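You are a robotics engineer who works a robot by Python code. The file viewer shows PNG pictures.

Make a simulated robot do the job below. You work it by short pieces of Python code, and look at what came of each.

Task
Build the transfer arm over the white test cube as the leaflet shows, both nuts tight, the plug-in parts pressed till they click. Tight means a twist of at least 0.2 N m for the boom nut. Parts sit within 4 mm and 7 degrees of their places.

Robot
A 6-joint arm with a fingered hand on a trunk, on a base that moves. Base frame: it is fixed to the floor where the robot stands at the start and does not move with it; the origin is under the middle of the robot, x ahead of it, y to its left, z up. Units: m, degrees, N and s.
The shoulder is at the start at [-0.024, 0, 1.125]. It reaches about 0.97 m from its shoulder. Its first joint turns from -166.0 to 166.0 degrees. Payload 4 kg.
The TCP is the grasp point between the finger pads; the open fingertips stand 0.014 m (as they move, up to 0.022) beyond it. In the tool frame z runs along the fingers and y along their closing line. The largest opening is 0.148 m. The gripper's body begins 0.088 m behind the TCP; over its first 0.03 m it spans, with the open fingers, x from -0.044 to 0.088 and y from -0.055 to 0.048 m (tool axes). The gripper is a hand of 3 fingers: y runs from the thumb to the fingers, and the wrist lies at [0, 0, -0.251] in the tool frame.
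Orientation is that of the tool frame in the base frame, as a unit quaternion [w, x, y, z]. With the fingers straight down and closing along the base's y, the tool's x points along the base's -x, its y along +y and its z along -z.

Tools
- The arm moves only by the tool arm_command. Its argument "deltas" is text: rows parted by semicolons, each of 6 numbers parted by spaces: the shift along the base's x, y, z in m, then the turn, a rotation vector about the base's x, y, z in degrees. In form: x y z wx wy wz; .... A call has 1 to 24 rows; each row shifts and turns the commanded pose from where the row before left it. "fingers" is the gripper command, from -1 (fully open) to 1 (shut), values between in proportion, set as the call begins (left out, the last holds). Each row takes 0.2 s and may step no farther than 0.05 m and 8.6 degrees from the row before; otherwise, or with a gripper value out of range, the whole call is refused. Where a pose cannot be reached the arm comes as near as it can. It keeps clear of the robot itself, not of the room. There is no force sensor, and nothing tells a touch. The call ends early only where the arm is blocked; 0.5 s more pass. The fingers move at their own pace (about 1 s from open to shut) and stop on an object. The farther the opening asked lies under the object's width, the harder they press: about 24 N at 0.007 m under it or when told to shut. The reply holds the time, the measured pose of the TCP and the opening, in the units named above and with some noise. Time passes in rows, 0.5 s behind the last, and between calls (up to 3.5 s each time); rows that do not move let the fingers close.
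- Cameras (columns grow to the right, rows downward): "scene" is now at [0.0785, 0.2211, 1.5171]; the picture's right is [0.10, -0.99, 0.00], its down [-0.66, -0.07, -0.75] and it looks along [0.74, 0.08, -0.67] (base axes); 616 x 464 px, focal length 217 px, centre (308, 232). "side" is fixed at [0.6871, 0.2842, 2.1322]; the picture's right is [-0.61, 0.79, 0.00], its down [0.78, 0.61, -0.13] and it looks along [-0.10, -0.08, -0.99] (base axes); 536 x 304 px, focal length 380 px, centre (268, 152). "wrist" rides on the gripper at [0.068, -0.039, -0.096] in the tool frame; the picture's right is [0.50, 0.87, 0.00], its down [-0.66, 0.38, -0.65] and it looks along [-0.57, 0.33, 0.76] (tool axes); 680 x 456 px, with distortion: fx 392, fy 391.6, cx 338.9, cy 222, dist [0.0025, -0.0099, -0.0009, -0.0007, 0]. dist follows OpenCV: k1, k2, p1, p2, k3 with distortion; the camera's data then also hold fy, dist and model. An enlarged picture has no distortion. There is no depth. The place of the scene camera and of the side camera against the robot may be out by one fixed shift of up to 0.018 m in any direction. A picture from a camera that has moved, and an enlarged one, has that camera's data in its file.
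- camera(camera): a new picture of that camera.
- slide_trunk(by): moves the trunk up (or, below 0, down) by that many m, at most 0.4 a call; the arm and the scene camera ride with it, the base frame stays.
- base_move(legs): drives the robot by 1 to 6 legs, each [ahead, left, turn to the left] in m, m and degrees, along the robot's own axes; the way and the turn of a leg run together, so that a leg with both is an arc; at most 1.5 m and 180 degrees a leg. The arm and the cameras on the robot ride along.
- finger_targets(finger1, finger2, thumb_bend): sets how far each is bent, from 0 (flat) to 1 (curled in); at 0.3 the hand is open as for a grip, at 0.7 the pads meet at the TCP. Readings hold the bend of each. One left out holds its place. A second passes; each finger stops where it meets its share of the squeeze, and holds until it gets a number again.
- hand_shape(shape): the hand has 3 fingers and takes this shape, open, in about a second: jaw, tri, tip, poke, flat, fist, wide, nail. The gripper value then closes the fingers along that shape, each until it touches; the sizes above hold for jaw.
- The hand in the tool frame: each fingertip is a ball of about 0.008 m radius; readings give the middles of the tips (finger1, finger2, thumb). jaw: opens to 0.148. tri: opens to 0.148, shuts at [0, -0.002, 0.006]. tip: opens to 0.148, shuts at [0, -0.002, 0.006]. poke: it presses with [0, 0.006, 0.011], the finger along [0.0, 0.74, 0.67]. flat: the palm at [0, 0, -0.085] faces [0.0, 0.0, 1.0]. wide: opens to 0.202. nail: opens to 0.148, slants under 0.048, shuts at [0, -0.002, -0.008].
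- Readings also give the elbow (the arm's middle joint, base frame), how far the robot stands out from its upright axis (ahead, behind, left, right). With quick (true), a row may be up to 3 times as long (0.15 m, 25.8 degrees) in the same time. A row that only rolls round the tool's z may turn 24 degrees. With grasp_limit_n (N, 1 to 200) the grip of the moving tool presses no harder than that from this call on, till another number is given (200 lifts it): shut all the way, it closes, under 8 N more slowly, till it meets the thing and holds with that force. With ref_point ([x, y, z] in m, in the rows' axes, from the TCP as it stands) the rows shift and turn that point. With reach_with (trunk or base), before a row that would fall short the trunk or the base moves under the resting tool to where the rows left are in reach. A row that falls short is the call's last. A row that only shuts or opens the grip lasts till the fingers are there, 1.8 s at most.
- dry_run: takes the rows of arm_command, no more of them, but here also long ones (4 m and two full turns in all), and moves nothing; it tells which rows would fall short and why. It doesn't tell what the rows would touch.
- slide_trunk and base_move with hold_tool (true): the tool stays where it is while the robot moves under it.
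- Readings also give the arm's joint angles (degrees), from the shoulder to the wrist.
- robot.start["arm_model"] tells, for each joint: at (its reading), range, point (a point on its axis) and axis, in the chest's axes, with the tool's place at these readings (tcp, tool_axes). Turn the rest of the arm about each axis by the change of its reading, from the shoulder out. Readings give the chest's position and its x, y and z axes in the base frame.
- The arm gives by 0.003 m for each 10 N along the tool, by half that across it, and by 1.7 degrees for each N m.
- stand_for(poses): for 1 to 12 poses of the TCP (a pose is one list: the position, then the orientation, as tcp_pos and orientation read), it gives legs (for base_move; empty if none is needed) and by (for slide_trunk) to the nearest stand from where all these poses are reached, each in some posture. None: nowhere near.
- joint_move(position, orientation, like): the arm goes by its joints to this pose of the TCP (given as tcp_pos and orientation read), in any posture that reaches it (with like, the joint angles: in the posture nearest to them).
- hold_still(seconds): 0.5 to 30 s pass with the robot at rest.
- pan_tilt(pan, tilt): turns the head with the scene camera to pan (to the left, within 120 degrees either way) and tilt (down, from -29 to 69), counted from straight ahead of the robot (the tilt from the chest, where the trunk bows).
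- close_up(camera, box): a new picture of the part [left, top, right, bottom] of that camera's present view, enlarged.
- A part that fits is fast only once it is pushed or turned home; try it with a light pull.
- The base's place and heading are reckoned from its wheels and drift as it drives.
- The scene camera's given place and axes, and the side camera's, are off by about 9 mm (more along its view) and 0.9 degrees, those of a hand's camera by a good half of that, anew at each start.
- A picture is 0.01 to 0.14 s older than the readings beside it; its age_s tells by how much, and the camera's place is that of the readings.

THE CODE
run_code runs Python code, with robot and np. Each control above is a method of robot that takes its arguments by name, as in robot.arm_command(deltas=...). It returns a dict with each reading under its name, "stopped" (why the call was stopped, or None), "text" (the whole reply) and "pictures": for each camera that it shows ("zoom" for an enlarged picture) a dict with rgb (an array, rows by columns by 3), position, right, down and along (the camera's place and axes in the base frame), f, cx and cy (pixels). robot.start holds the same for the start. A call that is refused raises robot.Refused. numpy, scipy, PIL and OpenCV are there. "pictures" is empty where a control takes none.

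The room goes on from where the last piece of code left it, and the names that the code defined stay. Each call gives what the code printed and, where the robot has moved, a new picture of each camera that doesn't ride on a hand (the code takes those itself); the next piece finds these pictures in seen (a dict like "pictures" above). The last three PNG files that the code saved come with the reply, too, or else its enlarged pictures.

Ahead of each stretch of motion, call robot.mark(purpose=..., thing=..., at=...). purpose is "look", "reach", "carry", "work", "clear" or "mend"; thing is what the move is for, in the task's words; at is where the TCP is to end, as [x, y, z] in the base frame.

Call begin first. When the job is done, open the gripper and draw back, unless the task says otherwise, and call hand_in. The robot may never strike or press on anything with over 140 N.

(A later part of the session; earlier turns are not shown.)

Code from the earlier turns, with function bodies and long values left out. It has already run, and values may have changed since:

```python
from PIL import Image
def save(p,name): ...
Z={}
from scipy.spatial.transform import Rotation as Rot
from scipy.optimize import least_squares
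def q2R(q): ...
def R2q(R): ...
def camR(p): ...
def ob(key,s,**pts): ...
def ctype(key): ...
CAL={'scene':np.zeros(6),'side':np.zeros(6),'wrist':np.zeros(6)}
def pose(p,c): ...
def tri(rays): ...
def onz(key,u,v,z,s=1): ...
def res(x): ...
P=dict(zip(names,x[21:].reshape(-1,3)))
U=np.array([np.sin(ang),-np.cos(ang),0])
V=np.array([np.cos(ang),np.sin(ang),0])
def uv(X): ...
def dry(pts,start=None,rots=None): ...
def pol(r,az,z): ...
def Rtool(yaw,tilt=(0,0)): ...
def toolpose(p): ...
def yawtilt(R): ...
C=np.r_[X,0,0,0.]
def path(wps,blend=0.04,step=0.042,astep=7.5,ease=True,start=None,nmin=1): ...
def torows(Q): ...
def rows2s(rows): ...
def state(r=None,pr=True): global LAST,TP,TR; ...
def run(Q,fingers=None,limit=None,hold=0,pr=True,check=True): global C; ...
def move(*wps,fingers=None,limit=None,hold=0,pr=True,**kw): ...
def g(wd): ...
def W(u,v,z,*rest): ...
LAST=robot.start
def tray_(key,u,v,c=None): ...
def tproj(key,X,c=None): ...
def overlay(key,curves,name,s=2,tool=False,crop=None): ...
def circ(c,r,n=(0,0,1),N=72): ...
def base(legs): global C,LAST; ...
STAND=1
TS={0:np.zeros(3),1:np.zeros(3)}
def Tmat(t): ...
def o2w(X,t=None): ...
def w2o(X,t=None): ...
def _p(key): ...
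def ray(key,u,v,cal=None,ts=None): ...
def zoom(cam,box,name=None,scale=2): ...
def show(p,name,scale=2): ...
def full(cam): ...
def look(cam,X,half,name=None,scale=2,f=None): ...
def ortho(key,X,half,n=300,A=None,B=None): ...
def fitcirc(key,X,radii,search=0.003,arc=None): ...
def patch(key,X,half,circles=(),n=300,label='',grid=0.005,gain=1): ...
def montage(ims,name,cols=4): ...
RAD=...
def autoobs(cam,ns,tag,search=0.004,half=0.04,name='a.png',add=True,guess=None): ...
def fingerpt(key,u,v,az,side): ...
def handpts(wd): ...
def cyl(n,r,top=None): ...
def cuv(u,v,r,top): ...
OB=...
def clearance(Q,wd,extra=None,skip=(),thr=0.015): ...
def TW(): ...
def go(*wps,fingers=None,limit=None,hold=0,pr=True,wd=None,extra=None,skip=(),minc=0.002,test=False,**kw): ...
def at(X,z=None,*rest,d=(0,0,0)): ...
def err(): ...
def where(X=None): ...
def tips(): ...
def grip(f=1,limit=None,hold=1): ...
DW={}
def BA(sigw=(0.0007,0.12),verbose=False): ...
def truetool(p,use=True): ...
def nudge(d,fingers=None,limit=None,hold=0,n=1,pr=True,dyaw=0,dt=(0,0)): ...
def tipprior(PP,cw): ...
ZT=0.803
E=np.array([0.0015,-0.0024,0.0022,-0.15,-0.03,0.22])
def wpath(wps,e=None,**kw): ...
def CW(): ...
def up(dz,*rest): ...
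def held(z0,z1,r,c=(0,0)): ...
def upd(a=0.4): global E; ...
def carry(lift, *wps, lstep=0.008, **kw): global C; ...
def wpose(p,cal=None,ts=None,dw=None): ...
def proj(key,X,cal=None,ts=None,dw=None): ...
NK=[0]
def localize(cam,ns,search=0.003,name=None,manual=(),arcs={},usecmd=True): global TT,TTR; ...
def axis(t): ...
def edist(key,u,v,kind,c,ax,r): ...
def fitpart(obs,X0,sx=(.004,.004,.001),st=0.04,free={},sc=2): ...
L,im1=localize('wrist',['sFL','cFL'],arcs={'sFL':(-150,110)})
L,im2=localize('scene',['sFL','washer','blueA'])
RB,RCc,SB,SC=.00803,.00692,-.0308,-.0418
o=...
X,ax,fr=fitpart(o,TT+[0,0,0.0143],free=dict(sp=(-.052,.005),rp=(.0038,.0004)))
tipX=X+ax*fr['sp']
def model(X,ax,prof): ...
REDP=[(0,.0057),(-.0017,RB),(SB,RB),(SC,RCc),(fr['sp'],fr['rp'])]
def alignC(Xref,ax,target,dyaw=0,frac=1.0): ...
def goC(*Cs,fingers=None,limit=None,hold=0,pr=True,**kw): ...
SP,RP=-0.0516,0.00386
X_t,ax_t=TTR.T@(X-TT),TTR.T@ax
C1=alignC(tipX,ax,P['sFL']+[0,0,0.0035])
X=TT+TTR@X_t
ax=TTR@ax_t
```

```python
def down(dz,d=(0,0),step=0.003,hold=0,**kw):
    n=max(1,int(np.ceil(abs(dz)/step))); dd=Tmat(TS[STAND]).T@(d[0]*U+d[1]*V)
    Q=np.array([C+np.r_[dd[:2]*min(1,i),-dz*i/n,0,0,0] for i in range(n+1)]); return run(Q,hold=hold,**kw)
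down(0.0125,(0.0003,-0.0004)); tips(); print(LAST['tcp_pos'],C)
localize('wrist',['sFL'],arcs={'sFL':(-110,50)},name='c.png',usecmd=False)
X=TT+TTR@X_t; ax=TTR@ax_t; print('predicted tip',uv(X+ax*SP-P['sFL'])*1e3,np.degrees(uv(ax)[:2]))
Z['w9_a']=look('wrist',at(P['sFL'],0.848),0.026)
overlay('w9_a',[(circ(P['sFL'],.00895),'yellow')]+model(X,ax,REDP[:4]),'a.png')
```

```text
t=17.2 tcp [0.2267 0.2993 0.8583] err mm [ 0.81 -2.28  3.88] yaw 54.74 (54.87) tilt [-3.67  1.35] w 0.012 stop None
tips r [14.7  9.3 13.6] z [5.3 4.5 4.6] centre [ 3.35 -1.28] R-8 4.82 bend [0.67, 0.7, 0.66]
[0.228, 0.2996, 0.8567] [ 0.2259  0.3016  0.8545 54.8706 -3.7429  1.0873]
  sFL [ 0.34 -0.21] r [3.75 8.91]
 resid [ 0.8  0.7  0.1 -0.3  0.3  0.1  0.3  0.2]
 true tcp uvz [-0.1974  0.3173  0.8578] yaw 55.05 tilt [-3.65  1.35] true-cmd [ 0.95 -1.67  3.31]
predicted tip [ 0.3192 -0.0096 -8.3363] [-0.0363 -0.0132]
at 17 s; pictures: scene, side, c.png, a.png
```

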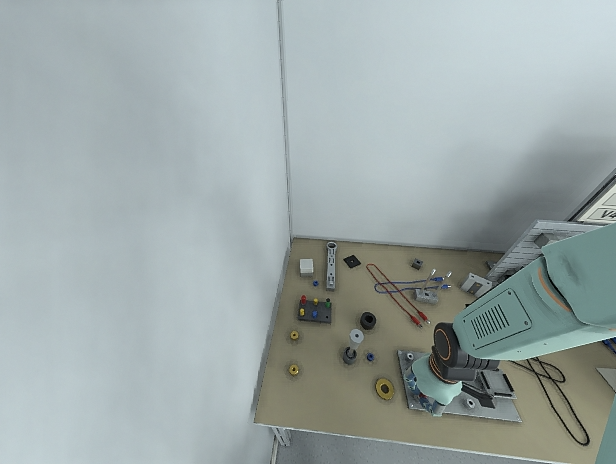

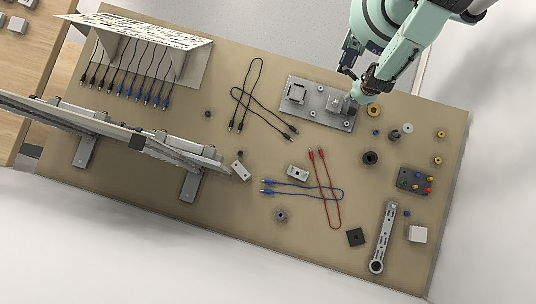

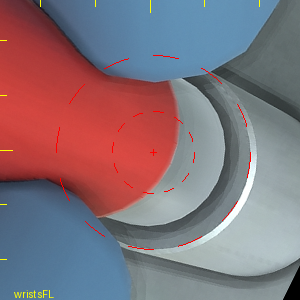

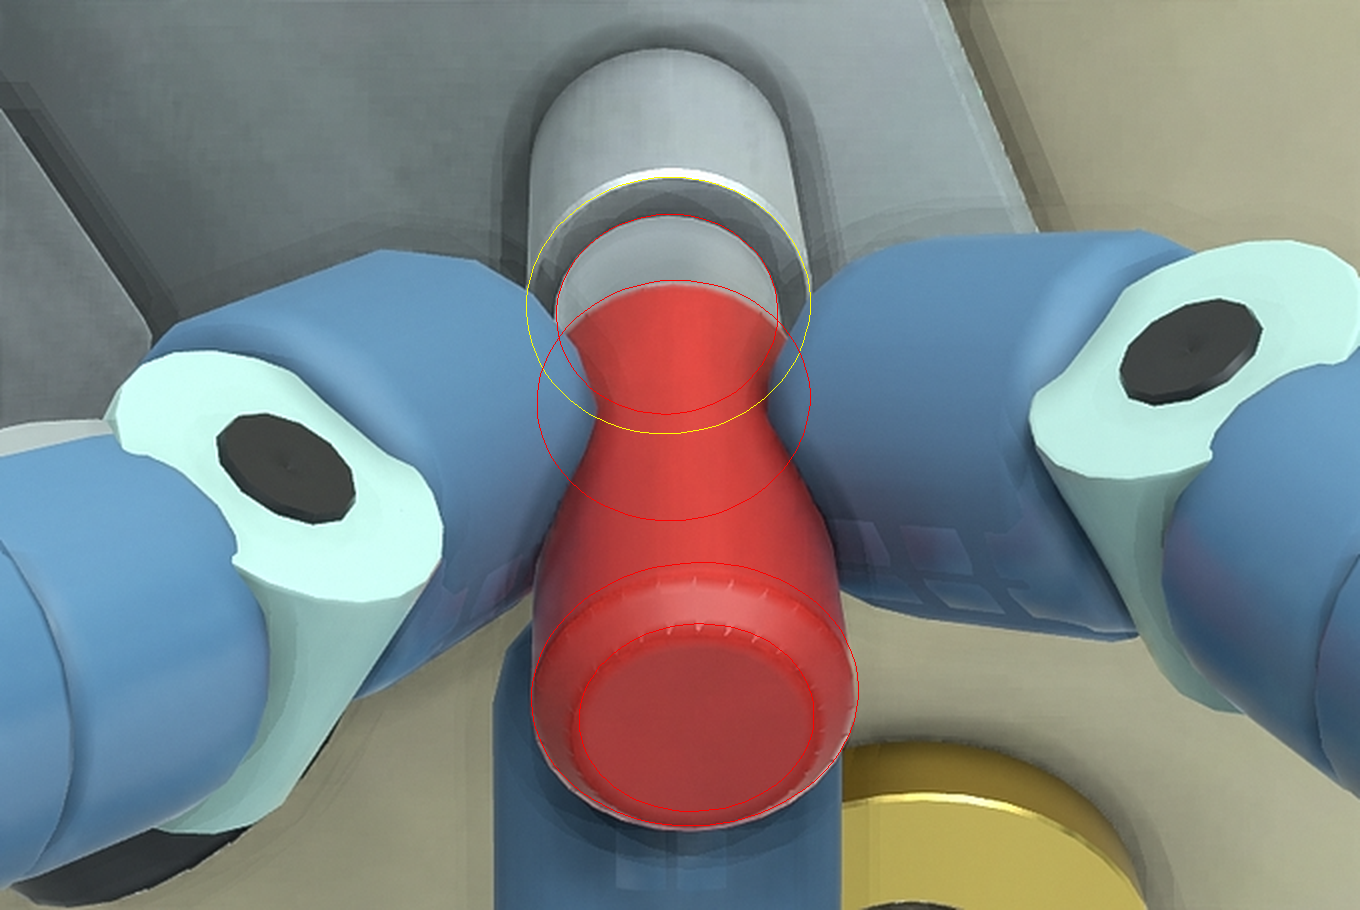

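```python
def plugz(key,pts,Xs,prof):
    # axial height of a seated plug from edge points: (u,v,s,r)
    out=[]
    for u,v,s,r in pts:
        o,d=ray(key,u/2,v/2); f=lambda z: np.linalg.norm((o+d*(z-o[2])/d[2]-Xs)[:2])-r
        zs=np.linspace(Xs[2]-0.01,Xs[2]+0.06,1401); fv=np.array([f(z) for z in zs]); i=np.where(np.diff(np.sign(fv)))[0]
        out.append(np.round((zs[i[-1]]-s-Xs[2])*1e3,2) if len(i) else None)
    print('top above socket mm',out)
robot.mark(purpose='work',thing='red plug-in part',at=at(P['sFL'],0.855))
down(0.007,step=0.002); tips(); print(LAST['tcp_pos'],C)
localize('wrist',['sFL'],arcs={'sFL':(-100,40)},name='c.png',usecmd=False)
X=TT+TTR@X_t; ax=TTR@ax_t; print('predicted tip',uv(X+ax*SP-P['sFL'])*1e3,np.degrees(uv(ax)[:2]))
Z['w10_a']=look('wrist',at(P['sFL'],0.848),0.026)
overlay('w10_a',[(circ(P['sFL'],.00895),'yellow')]+model(P['sFL']+[0,0,-SC+0.0005],np.array([0,0,1.]),REDP[:4]),'a.png')
```

```text
t=18.5 tcp [0.2275 0.2996 0.8555] err mm [ 1.56 -2.06  8.04] yaw 54.75 (54.87) tilt [-3.55  1.25] w 0.0126 stop None
tips r [14.1  7.8 12.7] z [4.8 3.6 5.2] centre [ 3.9  -1.49] R-8 3.94 bend [0.67, 0.7, 0.66]
[0.2259, 0.2993, 0.8551] [ 0.2259  0.3016  0.8475 54.8706 -3.7429  1.0873]
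  sFL [0.34 0.69] r [3.75 8.95]
 resid [ 0.   0.3  0.1 -0.2 -0.   0.   0.   0.1]
 true tcp uvz [-0.1972  0.317   0.8554] yaw 55.04 tilt [-3.54  1.23] true-cmd [ 0.8  -1.98  7.96]
predicted tip [  0.5189  -0.1734 -10.7058] [ 0.0187 -0.1617]
at 18 s; pictures: scene, side, c.png, a.png
```

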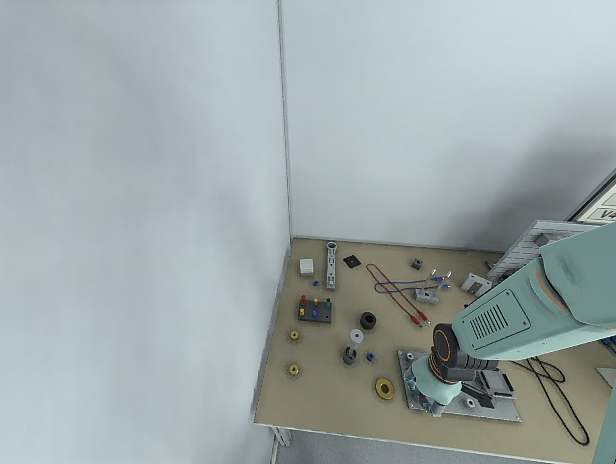

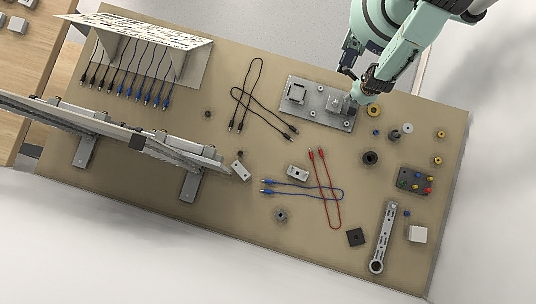

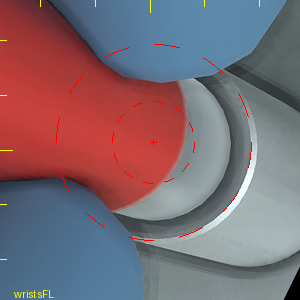

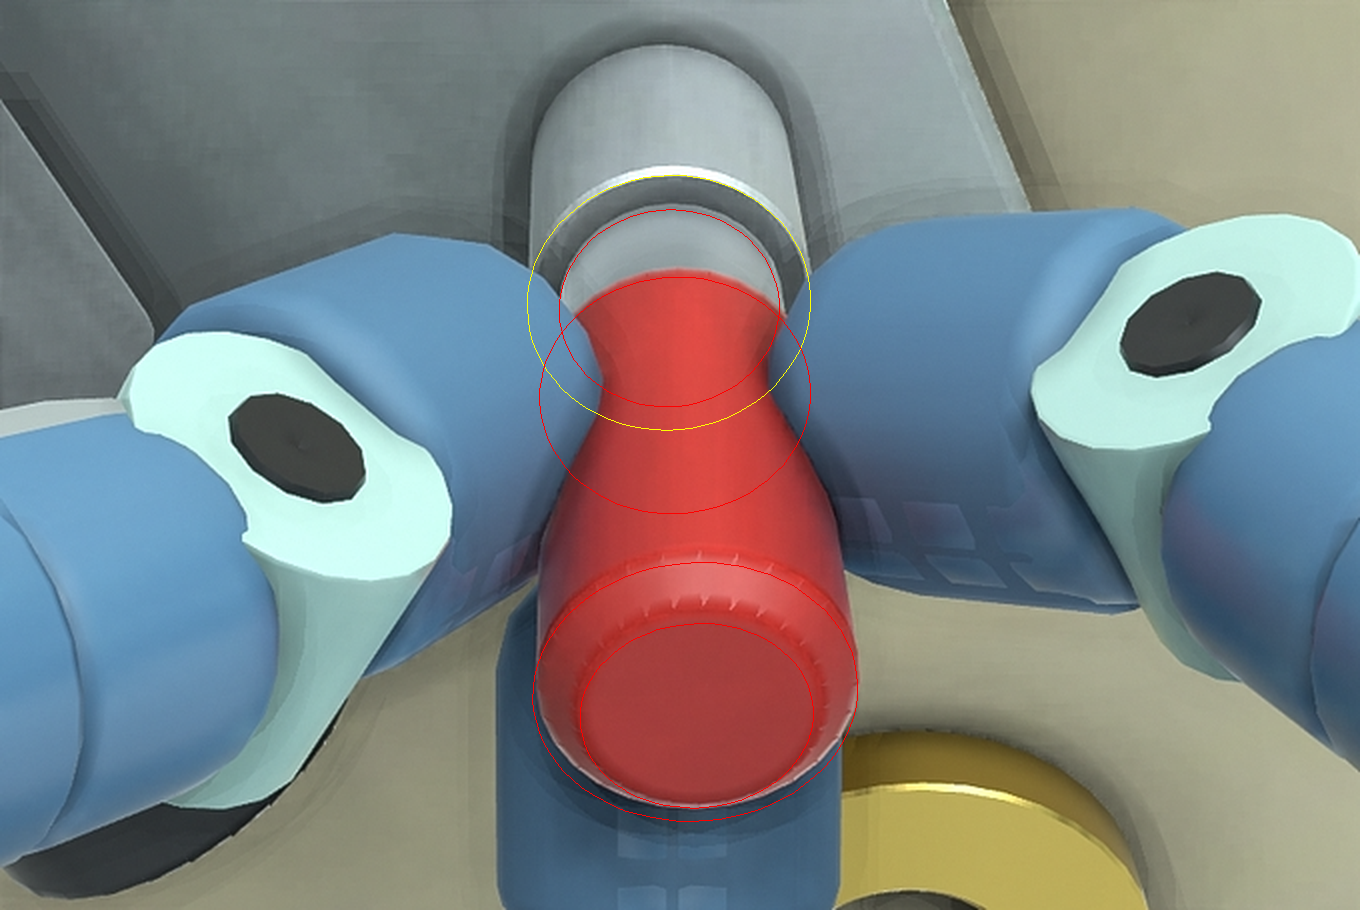

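```python
down(-0.0083,step=0.003); tips(); print(LAST['tcp_pos'],C)
Z['w11_a']=look('wrist',at(P['sFL'],0.848),0.026,'a.png')
```

```text
t=19.6 tcp [0.2275 0.2986 0.8575] err mm [ 1.56 -3.05  1.71] yaw 54.78 (54.87) tilt [-3.49  1.35] w 0.0119 stop None
tips r [14.4  9.3 14.1] z [6.9 5.1 5.1] centre [ 3.33 -1.56] R-8 5.02 bend [0.67, 0.7, 0.66]
[0.2274, 0.2987, 0.8556] [ 0.2259  0.3016  0.8558 54.8706 -3.7429  1.0873]
at 20 s; pictures: scene, side, a.png
```

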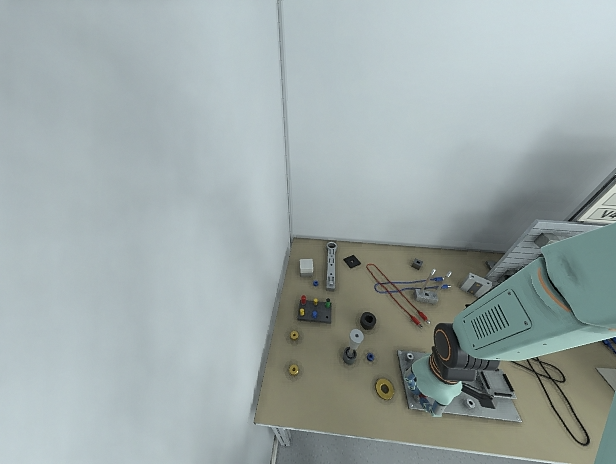

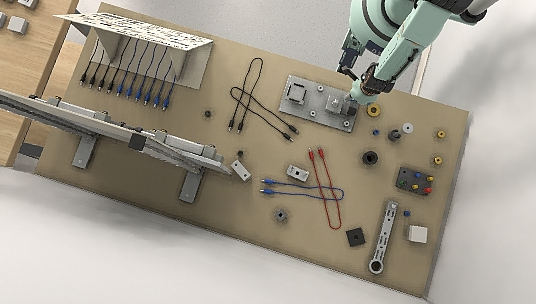

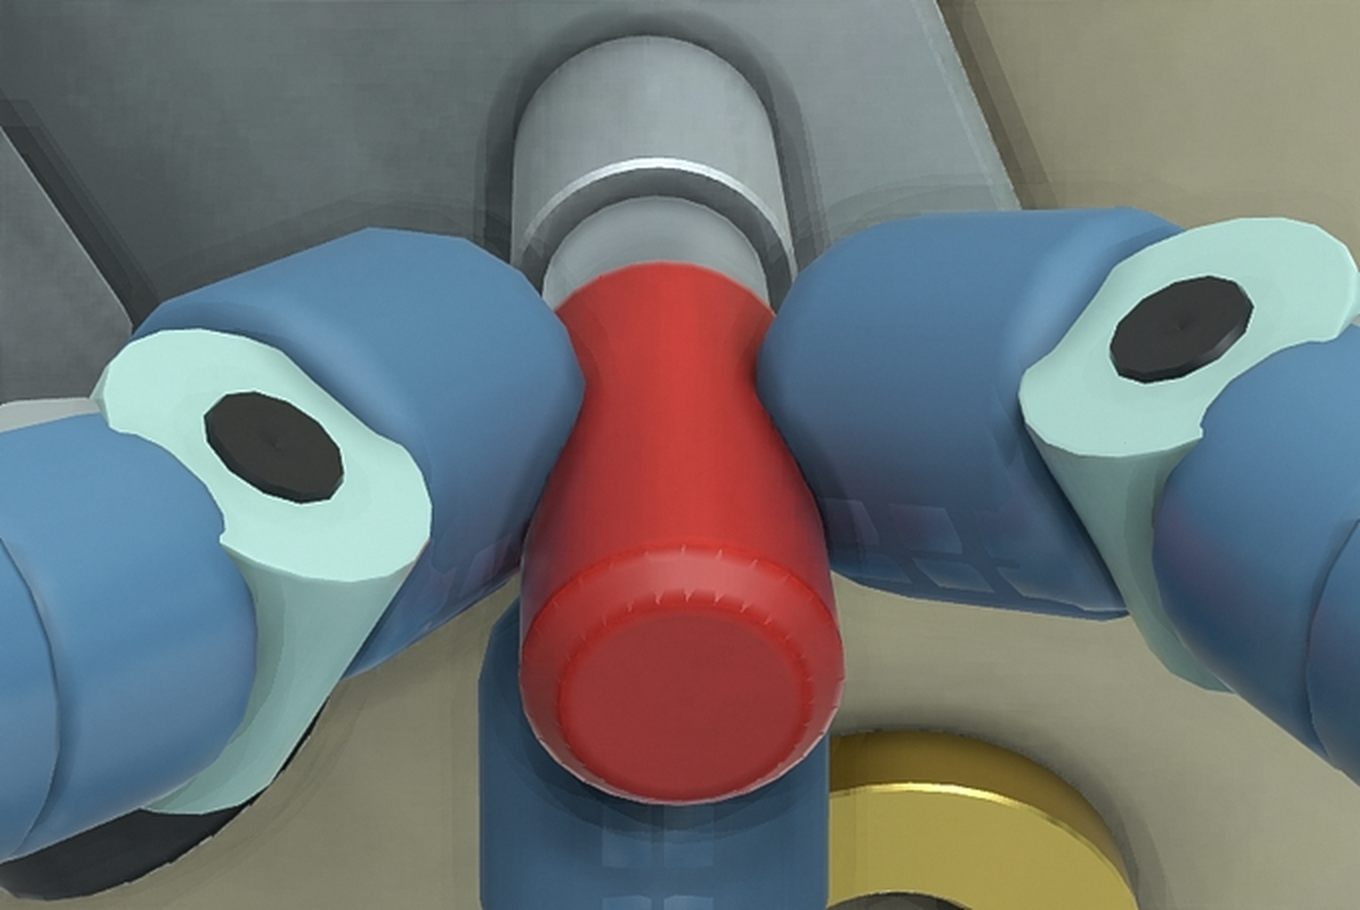

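```python
E=np.array([0.0010,-0.0022,0.0024,-0.13,0.05,0.2])
P['redFL']=P['sFL']+[0,0,0.0418]
robot.mark(purpose='clear',thing='red plug-in part',at=at(P['sFL'],0.90))
down(0.0015,fingers=g(0.028),hold=1)
OB['redFL']=cyl('redFL',.008)
robot.mark(purpose='reach',thing='yellow plug-in part',at=at(P['yel1'],0.839))
go(up(0.065),W(-0.26,0.53,0.925,55),at(P['yel1'],0.915,55),at(P['yel1'],0.872,55),blend=[0.025,0.08,0.03],fingers=g(0.025),skip=['redFL']); upd()
Z['w12_a']=look('wrist',at(P['yel1'],0.833),0.03,'a.png')
```

```text
t=20.5 tcp [0.2274 0.2985 0.8576] err mm [ 1.51 -3.11  3.37] yaw 54.78 (54.87) tilt [-3.52  1.32] w 0.0305 stop None
15 rows; near: {'shaft': 9.0, 'gear': 3.3, 'motor': 7.4}
t=24.0 tcp [0.2952 0.6688 0.8728] err mm [ 0.48 -2.06  3.22] yaw 54.79 (54.84) tilt [-0.11  0.18] w 0.0244 stop None
E [ 0.69 -2.38  2.64] [-0.1   0.    0.27] last [ 0.24 -2.64  3.01]
at 24 s; pictures: scene, side, a.png
```

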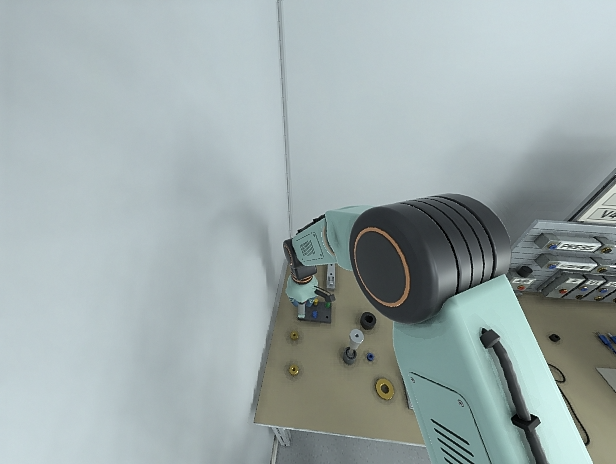

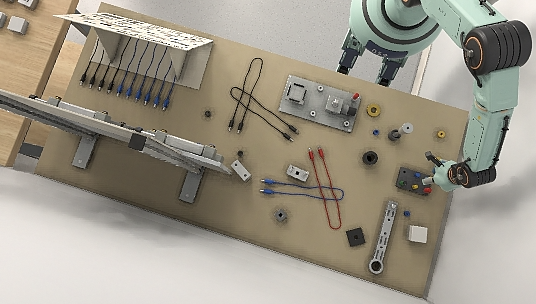

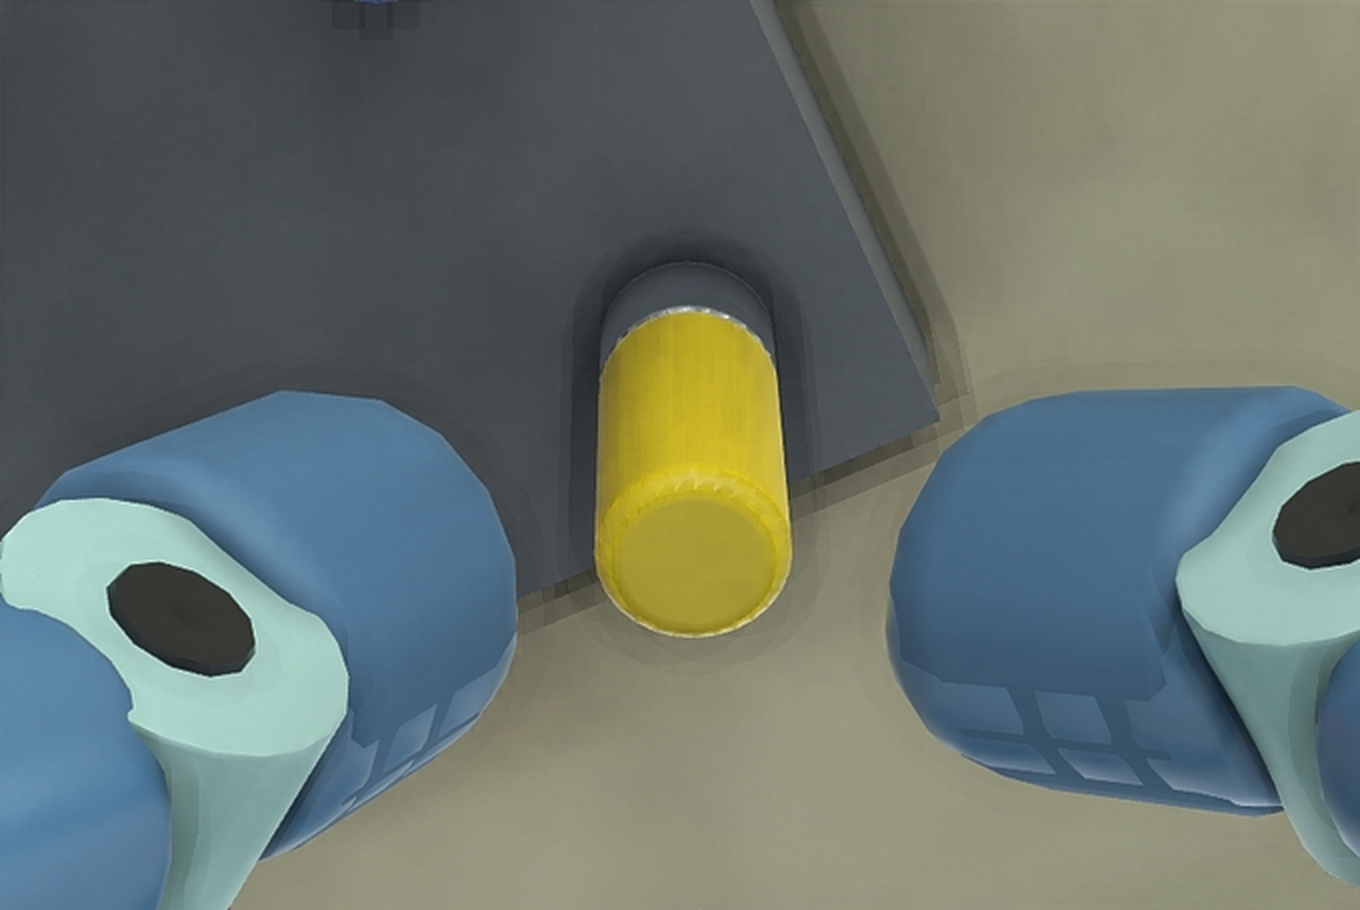

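```python
localize('wrist',[],manual=[('w12_a','yel1',694/2,562/2)])
k='w12_a'
o=[(k,694,562,'p',0,0),(k,689,311,'c','sb','rb'),(k,686,261,'c','sc','rc'),(k,693,468,'c','st','rb'),(k,595,545,'s',0,'rb'),(k,792,545,'s',0,'rb'),(k,600,385,'s',0,'rb'),(k,777,385,'s',0,'rb'),(k,601,340,'s',0,'rc'),(k,772,340,'s',0,'rc')]
X,ax,YEL=fitpart(o,P['yel1'],sx=(.001,.001,.0002),st=0.003,free=dict(sb=(-.022,.01),sc=(-.03,.01),st=(-.001,.002),rb=(.006,.002),rc=(.006,.002)))
def toC(X,yaw=None,tilt=(0,0)):
    y,t=yawtilt(TTR); y=C[3]+(y-C[3]+180)%360-180
    return np.r_[C[:3]+Tmat(TS[STAND]).T@(np.array(X[:3])-TT),C[3]+(0 if yaw is None else yaw-y),C[4:]+np.array(tilt)-t]
ERw=lambda: TTR@np.array([0.866,-0.5,0])
C1=toC(at(X,0.8385)+0.0007*ERw(),55); print(C1-C)
goC(C1+[0,0,0.018,0,0,0],C1,step=0.02,blend=0.008)
grip(hold=2)
Z['w13_a']=look('wrist',at(P['yel1'],0.833),0.024,'a.png')
```

```text
resid [-1.  -0.2 -0.   0.1 -0.4 -0.1 -0.3 -0.1]
 true tcp uvz [-0.5181  0.5109  0.8724] yaw 55.05 tilt [-0.13  0.15] true-cmd [ 1.11 -2.71  2.77]
pose uvz [-0.5186  0.5109  0.8447] lean(u,v) deg [-0.02 -0.05] sd [0.07 0.21 0.2 ] [0.17 0.15] {'sb': np.float64(-21.75), 'sc': np.float64(-29.51), 'st': np.float64(-0.82), 'rb': np.float64(6.15), 'rc': np.float64(6.09)}
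 resid [-0.   0.   0.  -0.1 -0.3  0.   0.   0.1  0.1  0.  -0.2  0.  -0.  -0.  -0.   0.   0.3 -0.2 -0.1  0.3 -0.3]
[-0.0002 -0.0002 -0.0339 -0.0508  0.1275 -0.145 ]
t=25.1 tcp [0.2951 0.6685 0.8387] err mm [ 0.55 -2.13  3.  ] yaw 54.84 (54.79) tilt [ 0.16 -0.2 ] w 0.0244 stop None
t=26.5 tcp [0.2951 0.6685 0.839 ] err mm [ 0.6  -2.11  3.22] yaw 54.84 (54.79) tilt [ 0.17 -0.23] w 0.0079 stop None
tips r [11.  11.2  9.3] z [4.8 6.3 4.7] centre [-0.07  1.22] R-8 2.53 bend [0.69, 0.68, 0.68]
at 27 s; pictures: scene, side, a.png
```

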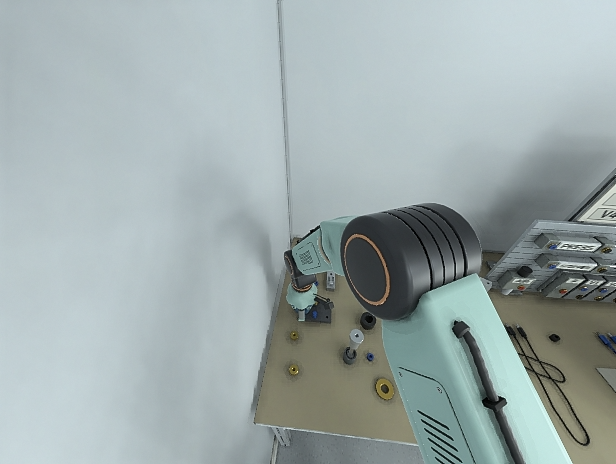

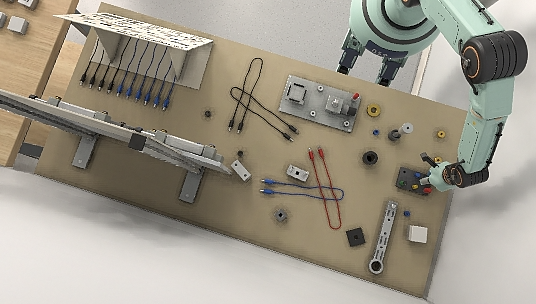

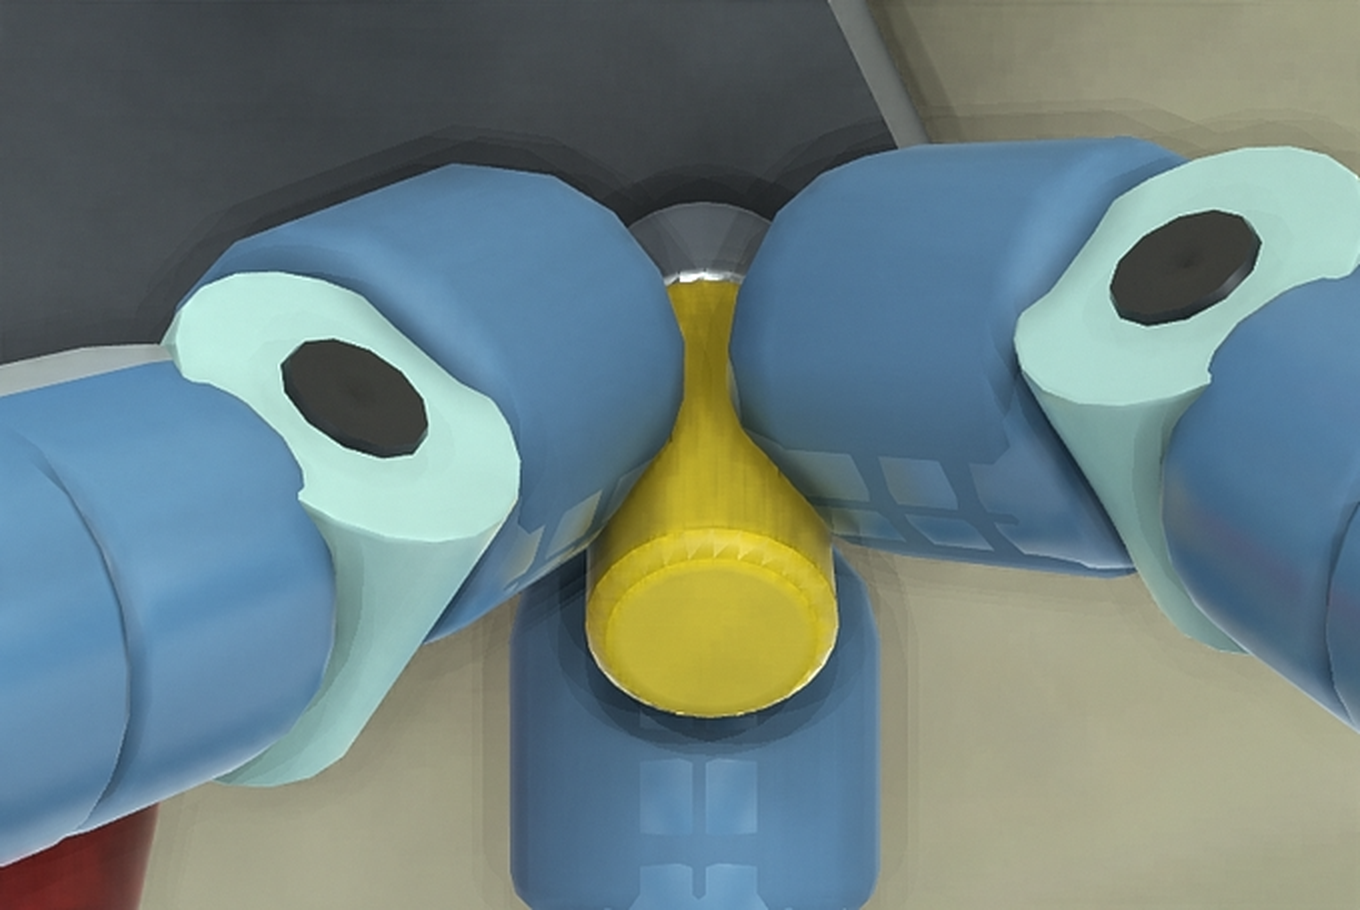

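```python
del OB['yel1']
robot.mark(purpose='carry',thing='yellow plug-in part',at=at(P['sBL'],0.854))
carry(0.016,up(0.075),W(-0.27,0.535,0.915,55),at(P['sBL'],0.905,55),at(P['sBL'],0.871,55),extra=held(-0.006,0.034,0.006),blend=[0.03,0.06,0.02])
tips(); upd()
localize('wrist',['sBL'],arcs={'sBL':(-130,70)},name='c.png')
Z['w14_a']=look('wrist',at(P['sBL'],0.858),0.022,'a.png')
```

```text
15 rows; near: {'motor': 13.3}
t=30.0 tcp [0.3151 0.3283 0.8719] err mm [ 0.55 -3.49  3.55] yaw 54.75 (54.81) tilt [ 0.05 -0.26] w 0.008 stop None
tips r [11.  12.1  9.3] z [4.8 4.7 4.7] centre [-0.59  1.55] R-8 2.85 bend [0.69, 0.69, 0.68]
E [ 1.01 -3.05  2.75] [-0.09  0.03  0.17] last [ 1.47 -4.06  2.9 ]
  sBL [ 0.01 -0.18] r [4.19 8.95]
 resid [ 0.7  0.6  0.1 -0.3  0.3  0.1  0.2  0.2]
 true tcp uvz [-0.1933  0.4102  0.8714] yaw 55.05 tilt [ 0.08 -0.23] true-cmd [ 0.8  -3.22  3.06]
at 30 s; pictures: scene, side, c.png, a.png
```

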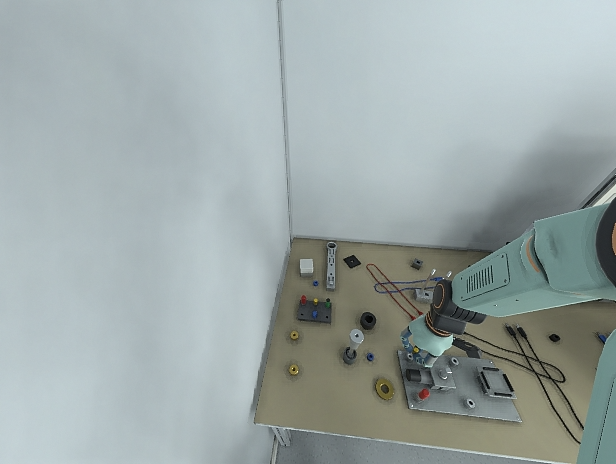

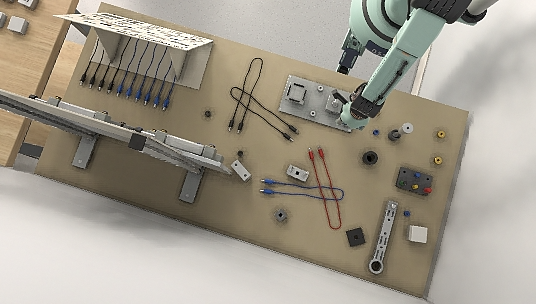

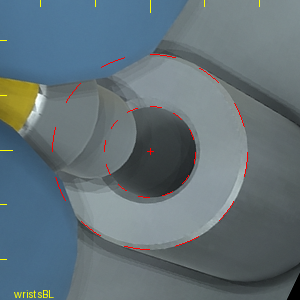

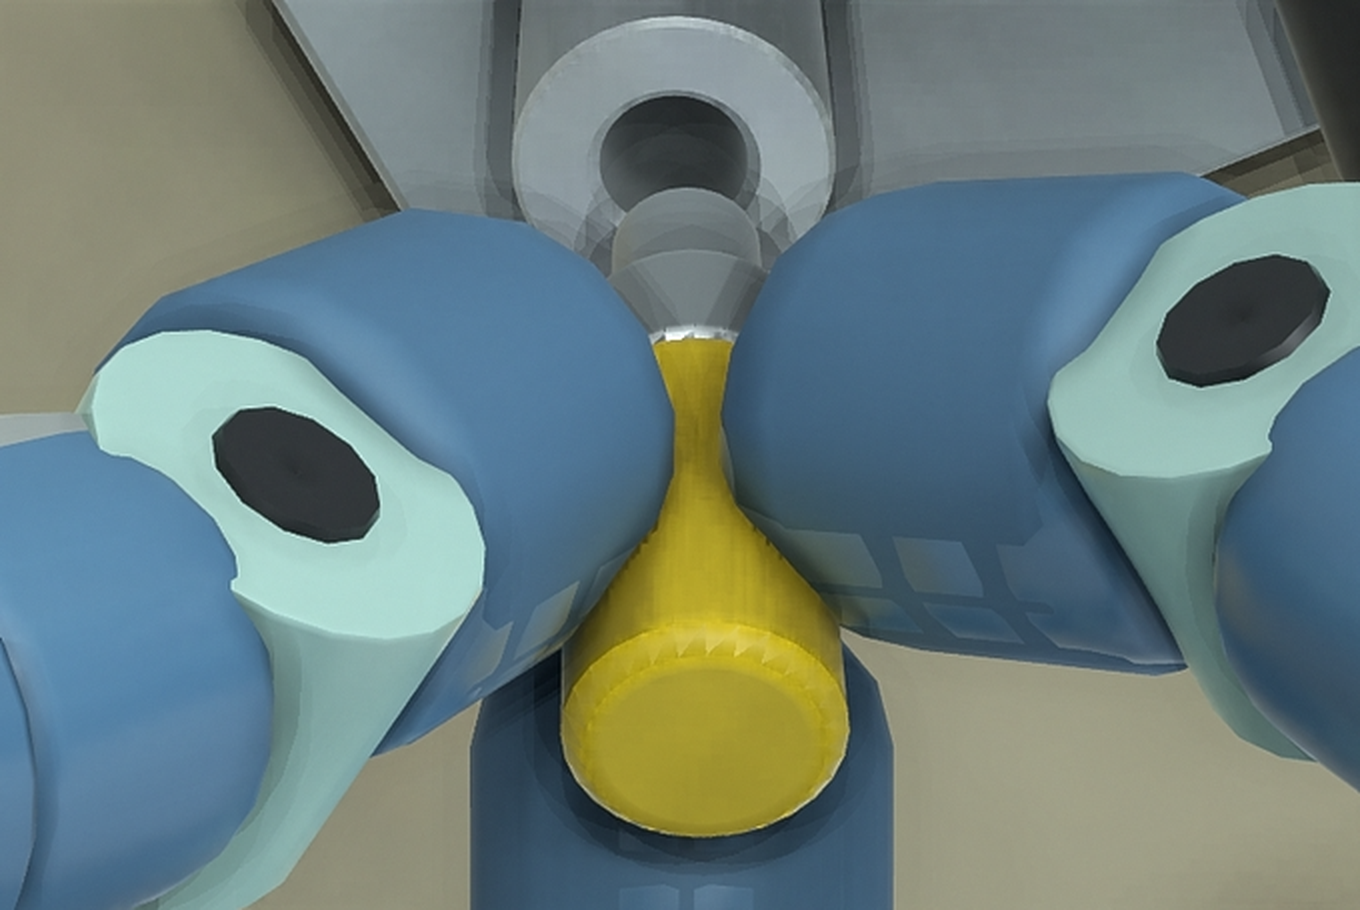

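```python
k='w14_a'; y=YEL
o=[(k,706,745,'p',0,0),(k,695,339,'c',y['sb'],y['rb']),(k,690,250,'c',y['sc'],y['rc']),(k,704,620,'c',y['st'],y['rb']),(k,561,715,'s',0,y['rb']),(k,848,715,'s',0,y['rb']),(k,687,187,'c','sp',RP),(k,612,255,'s',0,RP),(k,761,250,'s',0,RP)]
X,ax,fr=fitpart(o,TT+[0,0,0.0062],sx=(.002,.002,.0006),free=dict(sp=(y['sc']-0.0098,.0006)))
tipX=X+ax*fr['sp']; print('tip - socket (u,v,z) mm',uv(tipX-P['sBL'])*1e3,'top in tool',TTR.T@(X-TT)*1e3)
```

```text
pose uvz [-0.1953  0.4099  0.8782] lean(u,v) deg [-1.31  0.03] sd [0.09 0.43 0.53] [0.39 0.25] {'sp': np.float64(-39.15)}
 resid [-0.5  0.9  1.  -0.6  0.   0.3 -0.2 -0.7 -0.   0.2  0.3  0.8  0.7 -0.1  0.6  0.6]
tip - socket (u,v,z) mm [-0.3325 -0.4481  8.7783] top in tool [-0.9866  1.806  -6.7803]
at 30 s; pictures: none, as the robot has not moved
```

```python
def insert(C1,depth,step=0.003,pre=2,hold=0,**kw):
    n=int(np.ceil(depth/step)); Q=[C+(C1-C)*t for t in np.linspace(0,1,pre+1)]+[C1+np.r_[0,0,-depth*i/n,0,0,0] for i in range(1,n+1)]
    return run(np.array(Q),hold=hold,**kw)
def load(): 
    e=(TP[2]+LAST['tcp_pos'][2])/2-C[2]-E[2]; print('z give mm %.1f (~%.0f N)'%(e*1e3,e/0.0003))
C1=alignC(tipX,ax,P['sBL']+[0,0,0.003])
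robot.mark(purpose='work',thing='yellow plug-in part',at=at(P['sBL'],0.854))
insert(C1,0.003+0.0098+0.0062); load(); tips()
Z['w15_a']=look('wrist',at(P['sBL'],0.843),0.022,'a.png',1.5)
```

```text
t=32.1 tcp [0.3167 0.3286 0.8504] err mm [ 1.44 -2.38  6.88] yaw 54.64 (54.81) tilt [1.43 0.46] w 0.009 stop None
z give mm 4.0 (~13 N)
tips r [11.  10.5  9.3] z [4.8 5.5 4.7] centre [0.32 0.96] R-8 2.29 bend [0.69, 0.69, 0.68]
at 32 s; pictures: scene, side, a.png
```

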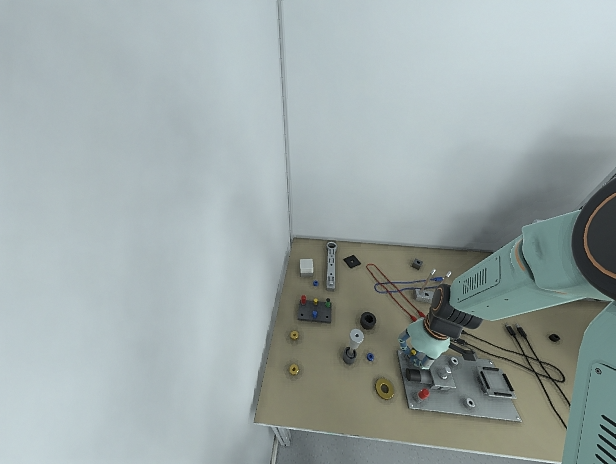

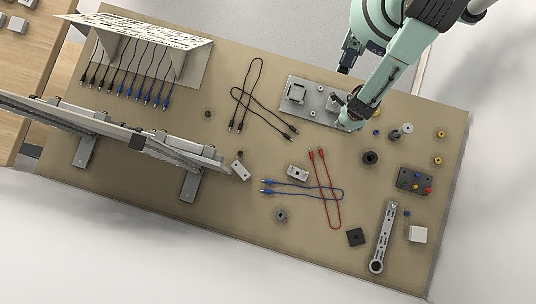

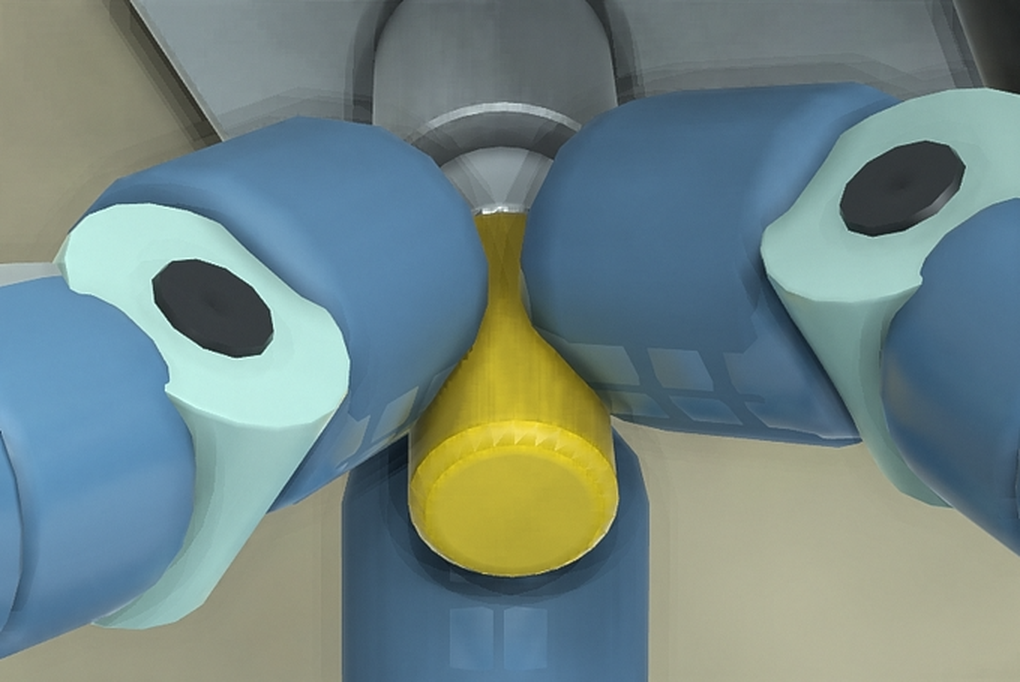

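```python
def strip(keys,name,crop=(0.28,0,0.72,1)):
    ims=[]
    for k in keys:
        im=Image.fromarray(Z[k]['rgb']); w_,h_=im.size; im=im.crop((int(crop[0]*w_),int(crop[1]*h_),int(crop[2]*w_),int(crop[3]*h_))); ims.append(im.resize((int(im.width*1.5),int(im.height*1.5)),Image.LANCZOS))
    montage(ims,name,len(ims))
down(-0.0082); load()
Z['w16_a']=look('wrist',at(P['sBL'],0.843),0.022); strip(['w15_a','w16_a'],'a.png')
```

```text
t=33.0 tcp [0.3171 0.3274 0.8516] err mm [ 1.79 -3.63 -0.18] yaw 54.68 (54.81) tilt [1.39 0.51] w 0.0089 stop None
z give mm -3.2 (~-11 N)
at 33 s; pictures: scene, side, a.png
```

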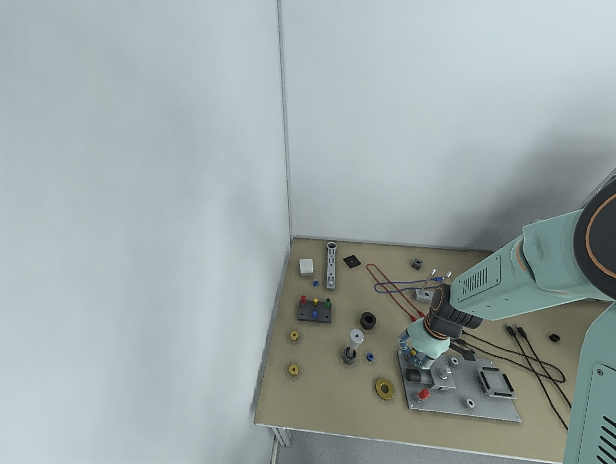

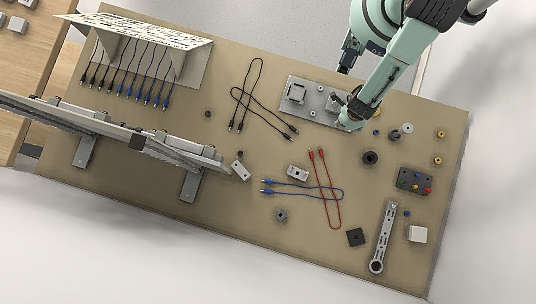

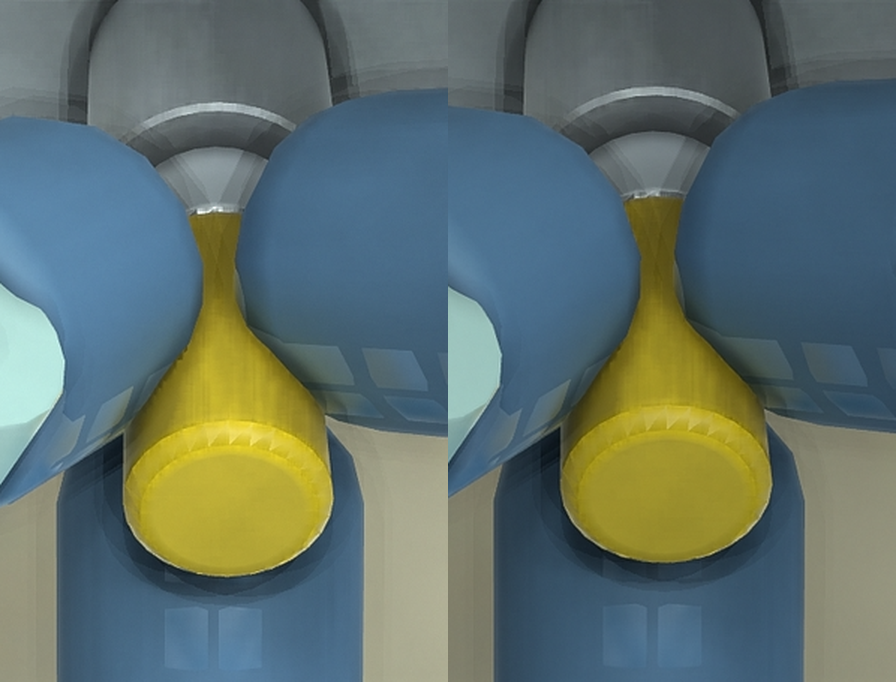

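```python
P['yelBL']=P['sBL']+[0,0,0.0295]
robot.mark(purpose='clear',thing='yellow plug-in part',at=at(P['sBL'],0.90))
down(0.002,fingers=g(0.021),hold=1)
OB['yelBL']=cyl('yelBL',.0062)
robot.mark(purpose='reach',thing='red plug-in part',at=at(P['red2'],0.846))
go(up(0.055),W(-0.27,0.54,0.915,55),at(P['red2'],0.915,55),at(P['red2'],0.882,55),blend=[0.025,0.06,0.025],skip=['yelBL'],minc=-0.002,wd=0.021,fingers=None); upd()
localize('wrist',['red2'],search=0.002,name='c.png')
Z['w17_a']=look('wrist',at(P['red2'],0.84),0.03,'a.png',1.5)
```

```text
t=33.9 tcp [0.3167 0.3282 0.8531] err mm [ 1.42 -2.79  3.36] yaw 54.69 (54.81) tilt [1.41 0.42] w 0.0216 stop None
13 rows; near: {'red2': 10.9, 'motor': -3.7}
Traceback (most recent call last):
  File "code44", line 7, in <module>
    go(up(0.055),W(-0.27,0.54,0.915,55),at(P['red2'],0.915,55),at(P['red2'],0.882,55),blend=[0.025,0.06,0.025],skip=['yelBL'],minc=-0.002,wd=0.021,fingers=None); upd()
    ~~^^^^^^^^^^^^^^^^^^^^^^^^^^^^^^^^^^^^^^^^^^^^^^^^^^^^^^^^^^^^^^^^^^^^^^^^^^^^^^^^^^^^^^^^^^^^^^^^^^^^^^^^^^^^^^^^^^^^^^^^^^^^^^^^^^^^^^^^^^^^^^^^^^^^^^^^^^
  File "code24", line 48, in go
    if cl and min(cl.values())<minc*1e3: raise RuntimeError('too near %s'%cl)
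                                         ^^^^^^^^^^^^^^^^^^^^^^^^^^^^^^^^^^^^
RuntimeError: too near {'red2': 10.9, 'motor': -3.7}
at 34 s; pictures: scene, side
```

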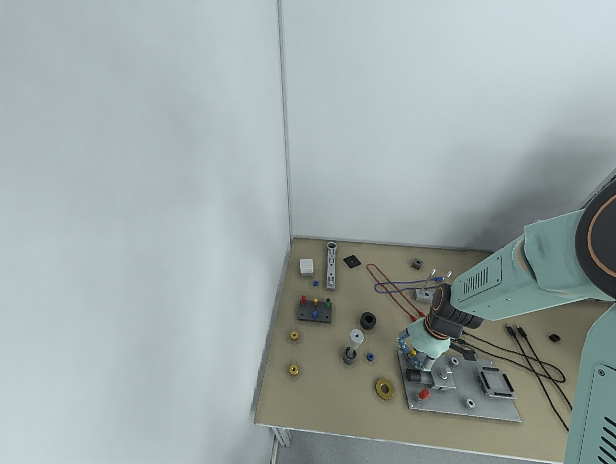

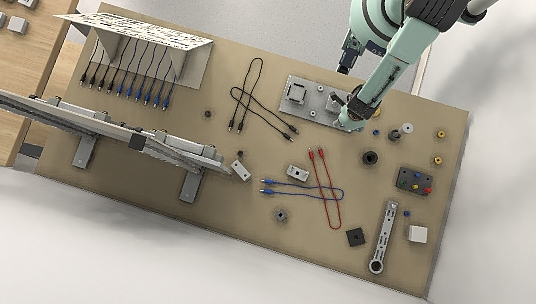

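```python
_clr=clearance
def clearance(Q,wd,extra=None,skip=(),thr=0.012):
    H=handpts(wd)
    if extra is not None: H=np.vstack([H,extra])
    Qd=np.vstack([a+(b-a)*t for a,b in zip(Q[:-1],Q[1:]) for t in (0,.25,.5,.75)]+[Q[-1]])+E
    X=np.array([o2w(q[:3])+H[:,:3]@Rtool(q[3],q[4:]).T for q in Qd]); out={}
    for n,cs in OB.items():
        if n in skip: continue
        m=9
        for c,r,top in cs:
            dr=np.linalg.norm(X[...,:2]-c,axis=-1)-r; dz=X[...,2]-top
            d=np.where((dr>0)|(dz>0),np.hypot(np.maximum(dr,0),np.maximum(dz,0)),np.maximum(dr,dz))-H[:,3]; m=min(m,d.min())
        out[n]=m
    out['wall']=((X@U)+0.625-H[:,3]).min(); out['back']=(0.92-(X@V)-H[:,3]).min(); out['table']=(X[...,2]-ZT-H[:,3]).min()
    return {n:round(float(d*1e3),1) for n,d in out.items() if d<thr}
go(up(0.055),W(-0.27,0.54,0.915,55),at(P['red2'],0.915,55),at(P['red2'],0.882,55),blend=[0.025,0.06,0.025],skip=['yelBL','motor'],fingers=g(0.027)); upd()
localize('wrist',['red2'],search=0.002)
Z['w17_a']=look('wrist',at(P['red2'],0.84),0.03,'a.png',1.5)
overlay('w17_a',model(P['red2'],np.array([0,0,1.]),REDP[:4]),'a.png',1.5)
```

```text
13 rows; near: {}
t=36.9 tcp [0.3359 0.6832 0.8797] err mm [ 1.52 -3.24  0.44] yaw 54.74 (54.80) tilt [-0.07  0.15] w 0.0282 stop None
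E [ 1.55 -3.03  1.72] [-0.08 -0.    0.23] last [ 2.37 -3.01  0.19]
  red2 [-0.57 -1.84] r [5.74]
 resid [-1.9 -0.3  0.   0.1 -0.6 -0.1 -0.5 -0.1]
 true tcp uvz [-0.5175  0.5554  0.88  ] yaw 54.99 tilt [-0.08  0.1 ] true-cmd [ 3.31 -3.27  0.72]
at 37 s; pictures: scene, side, a.png
```

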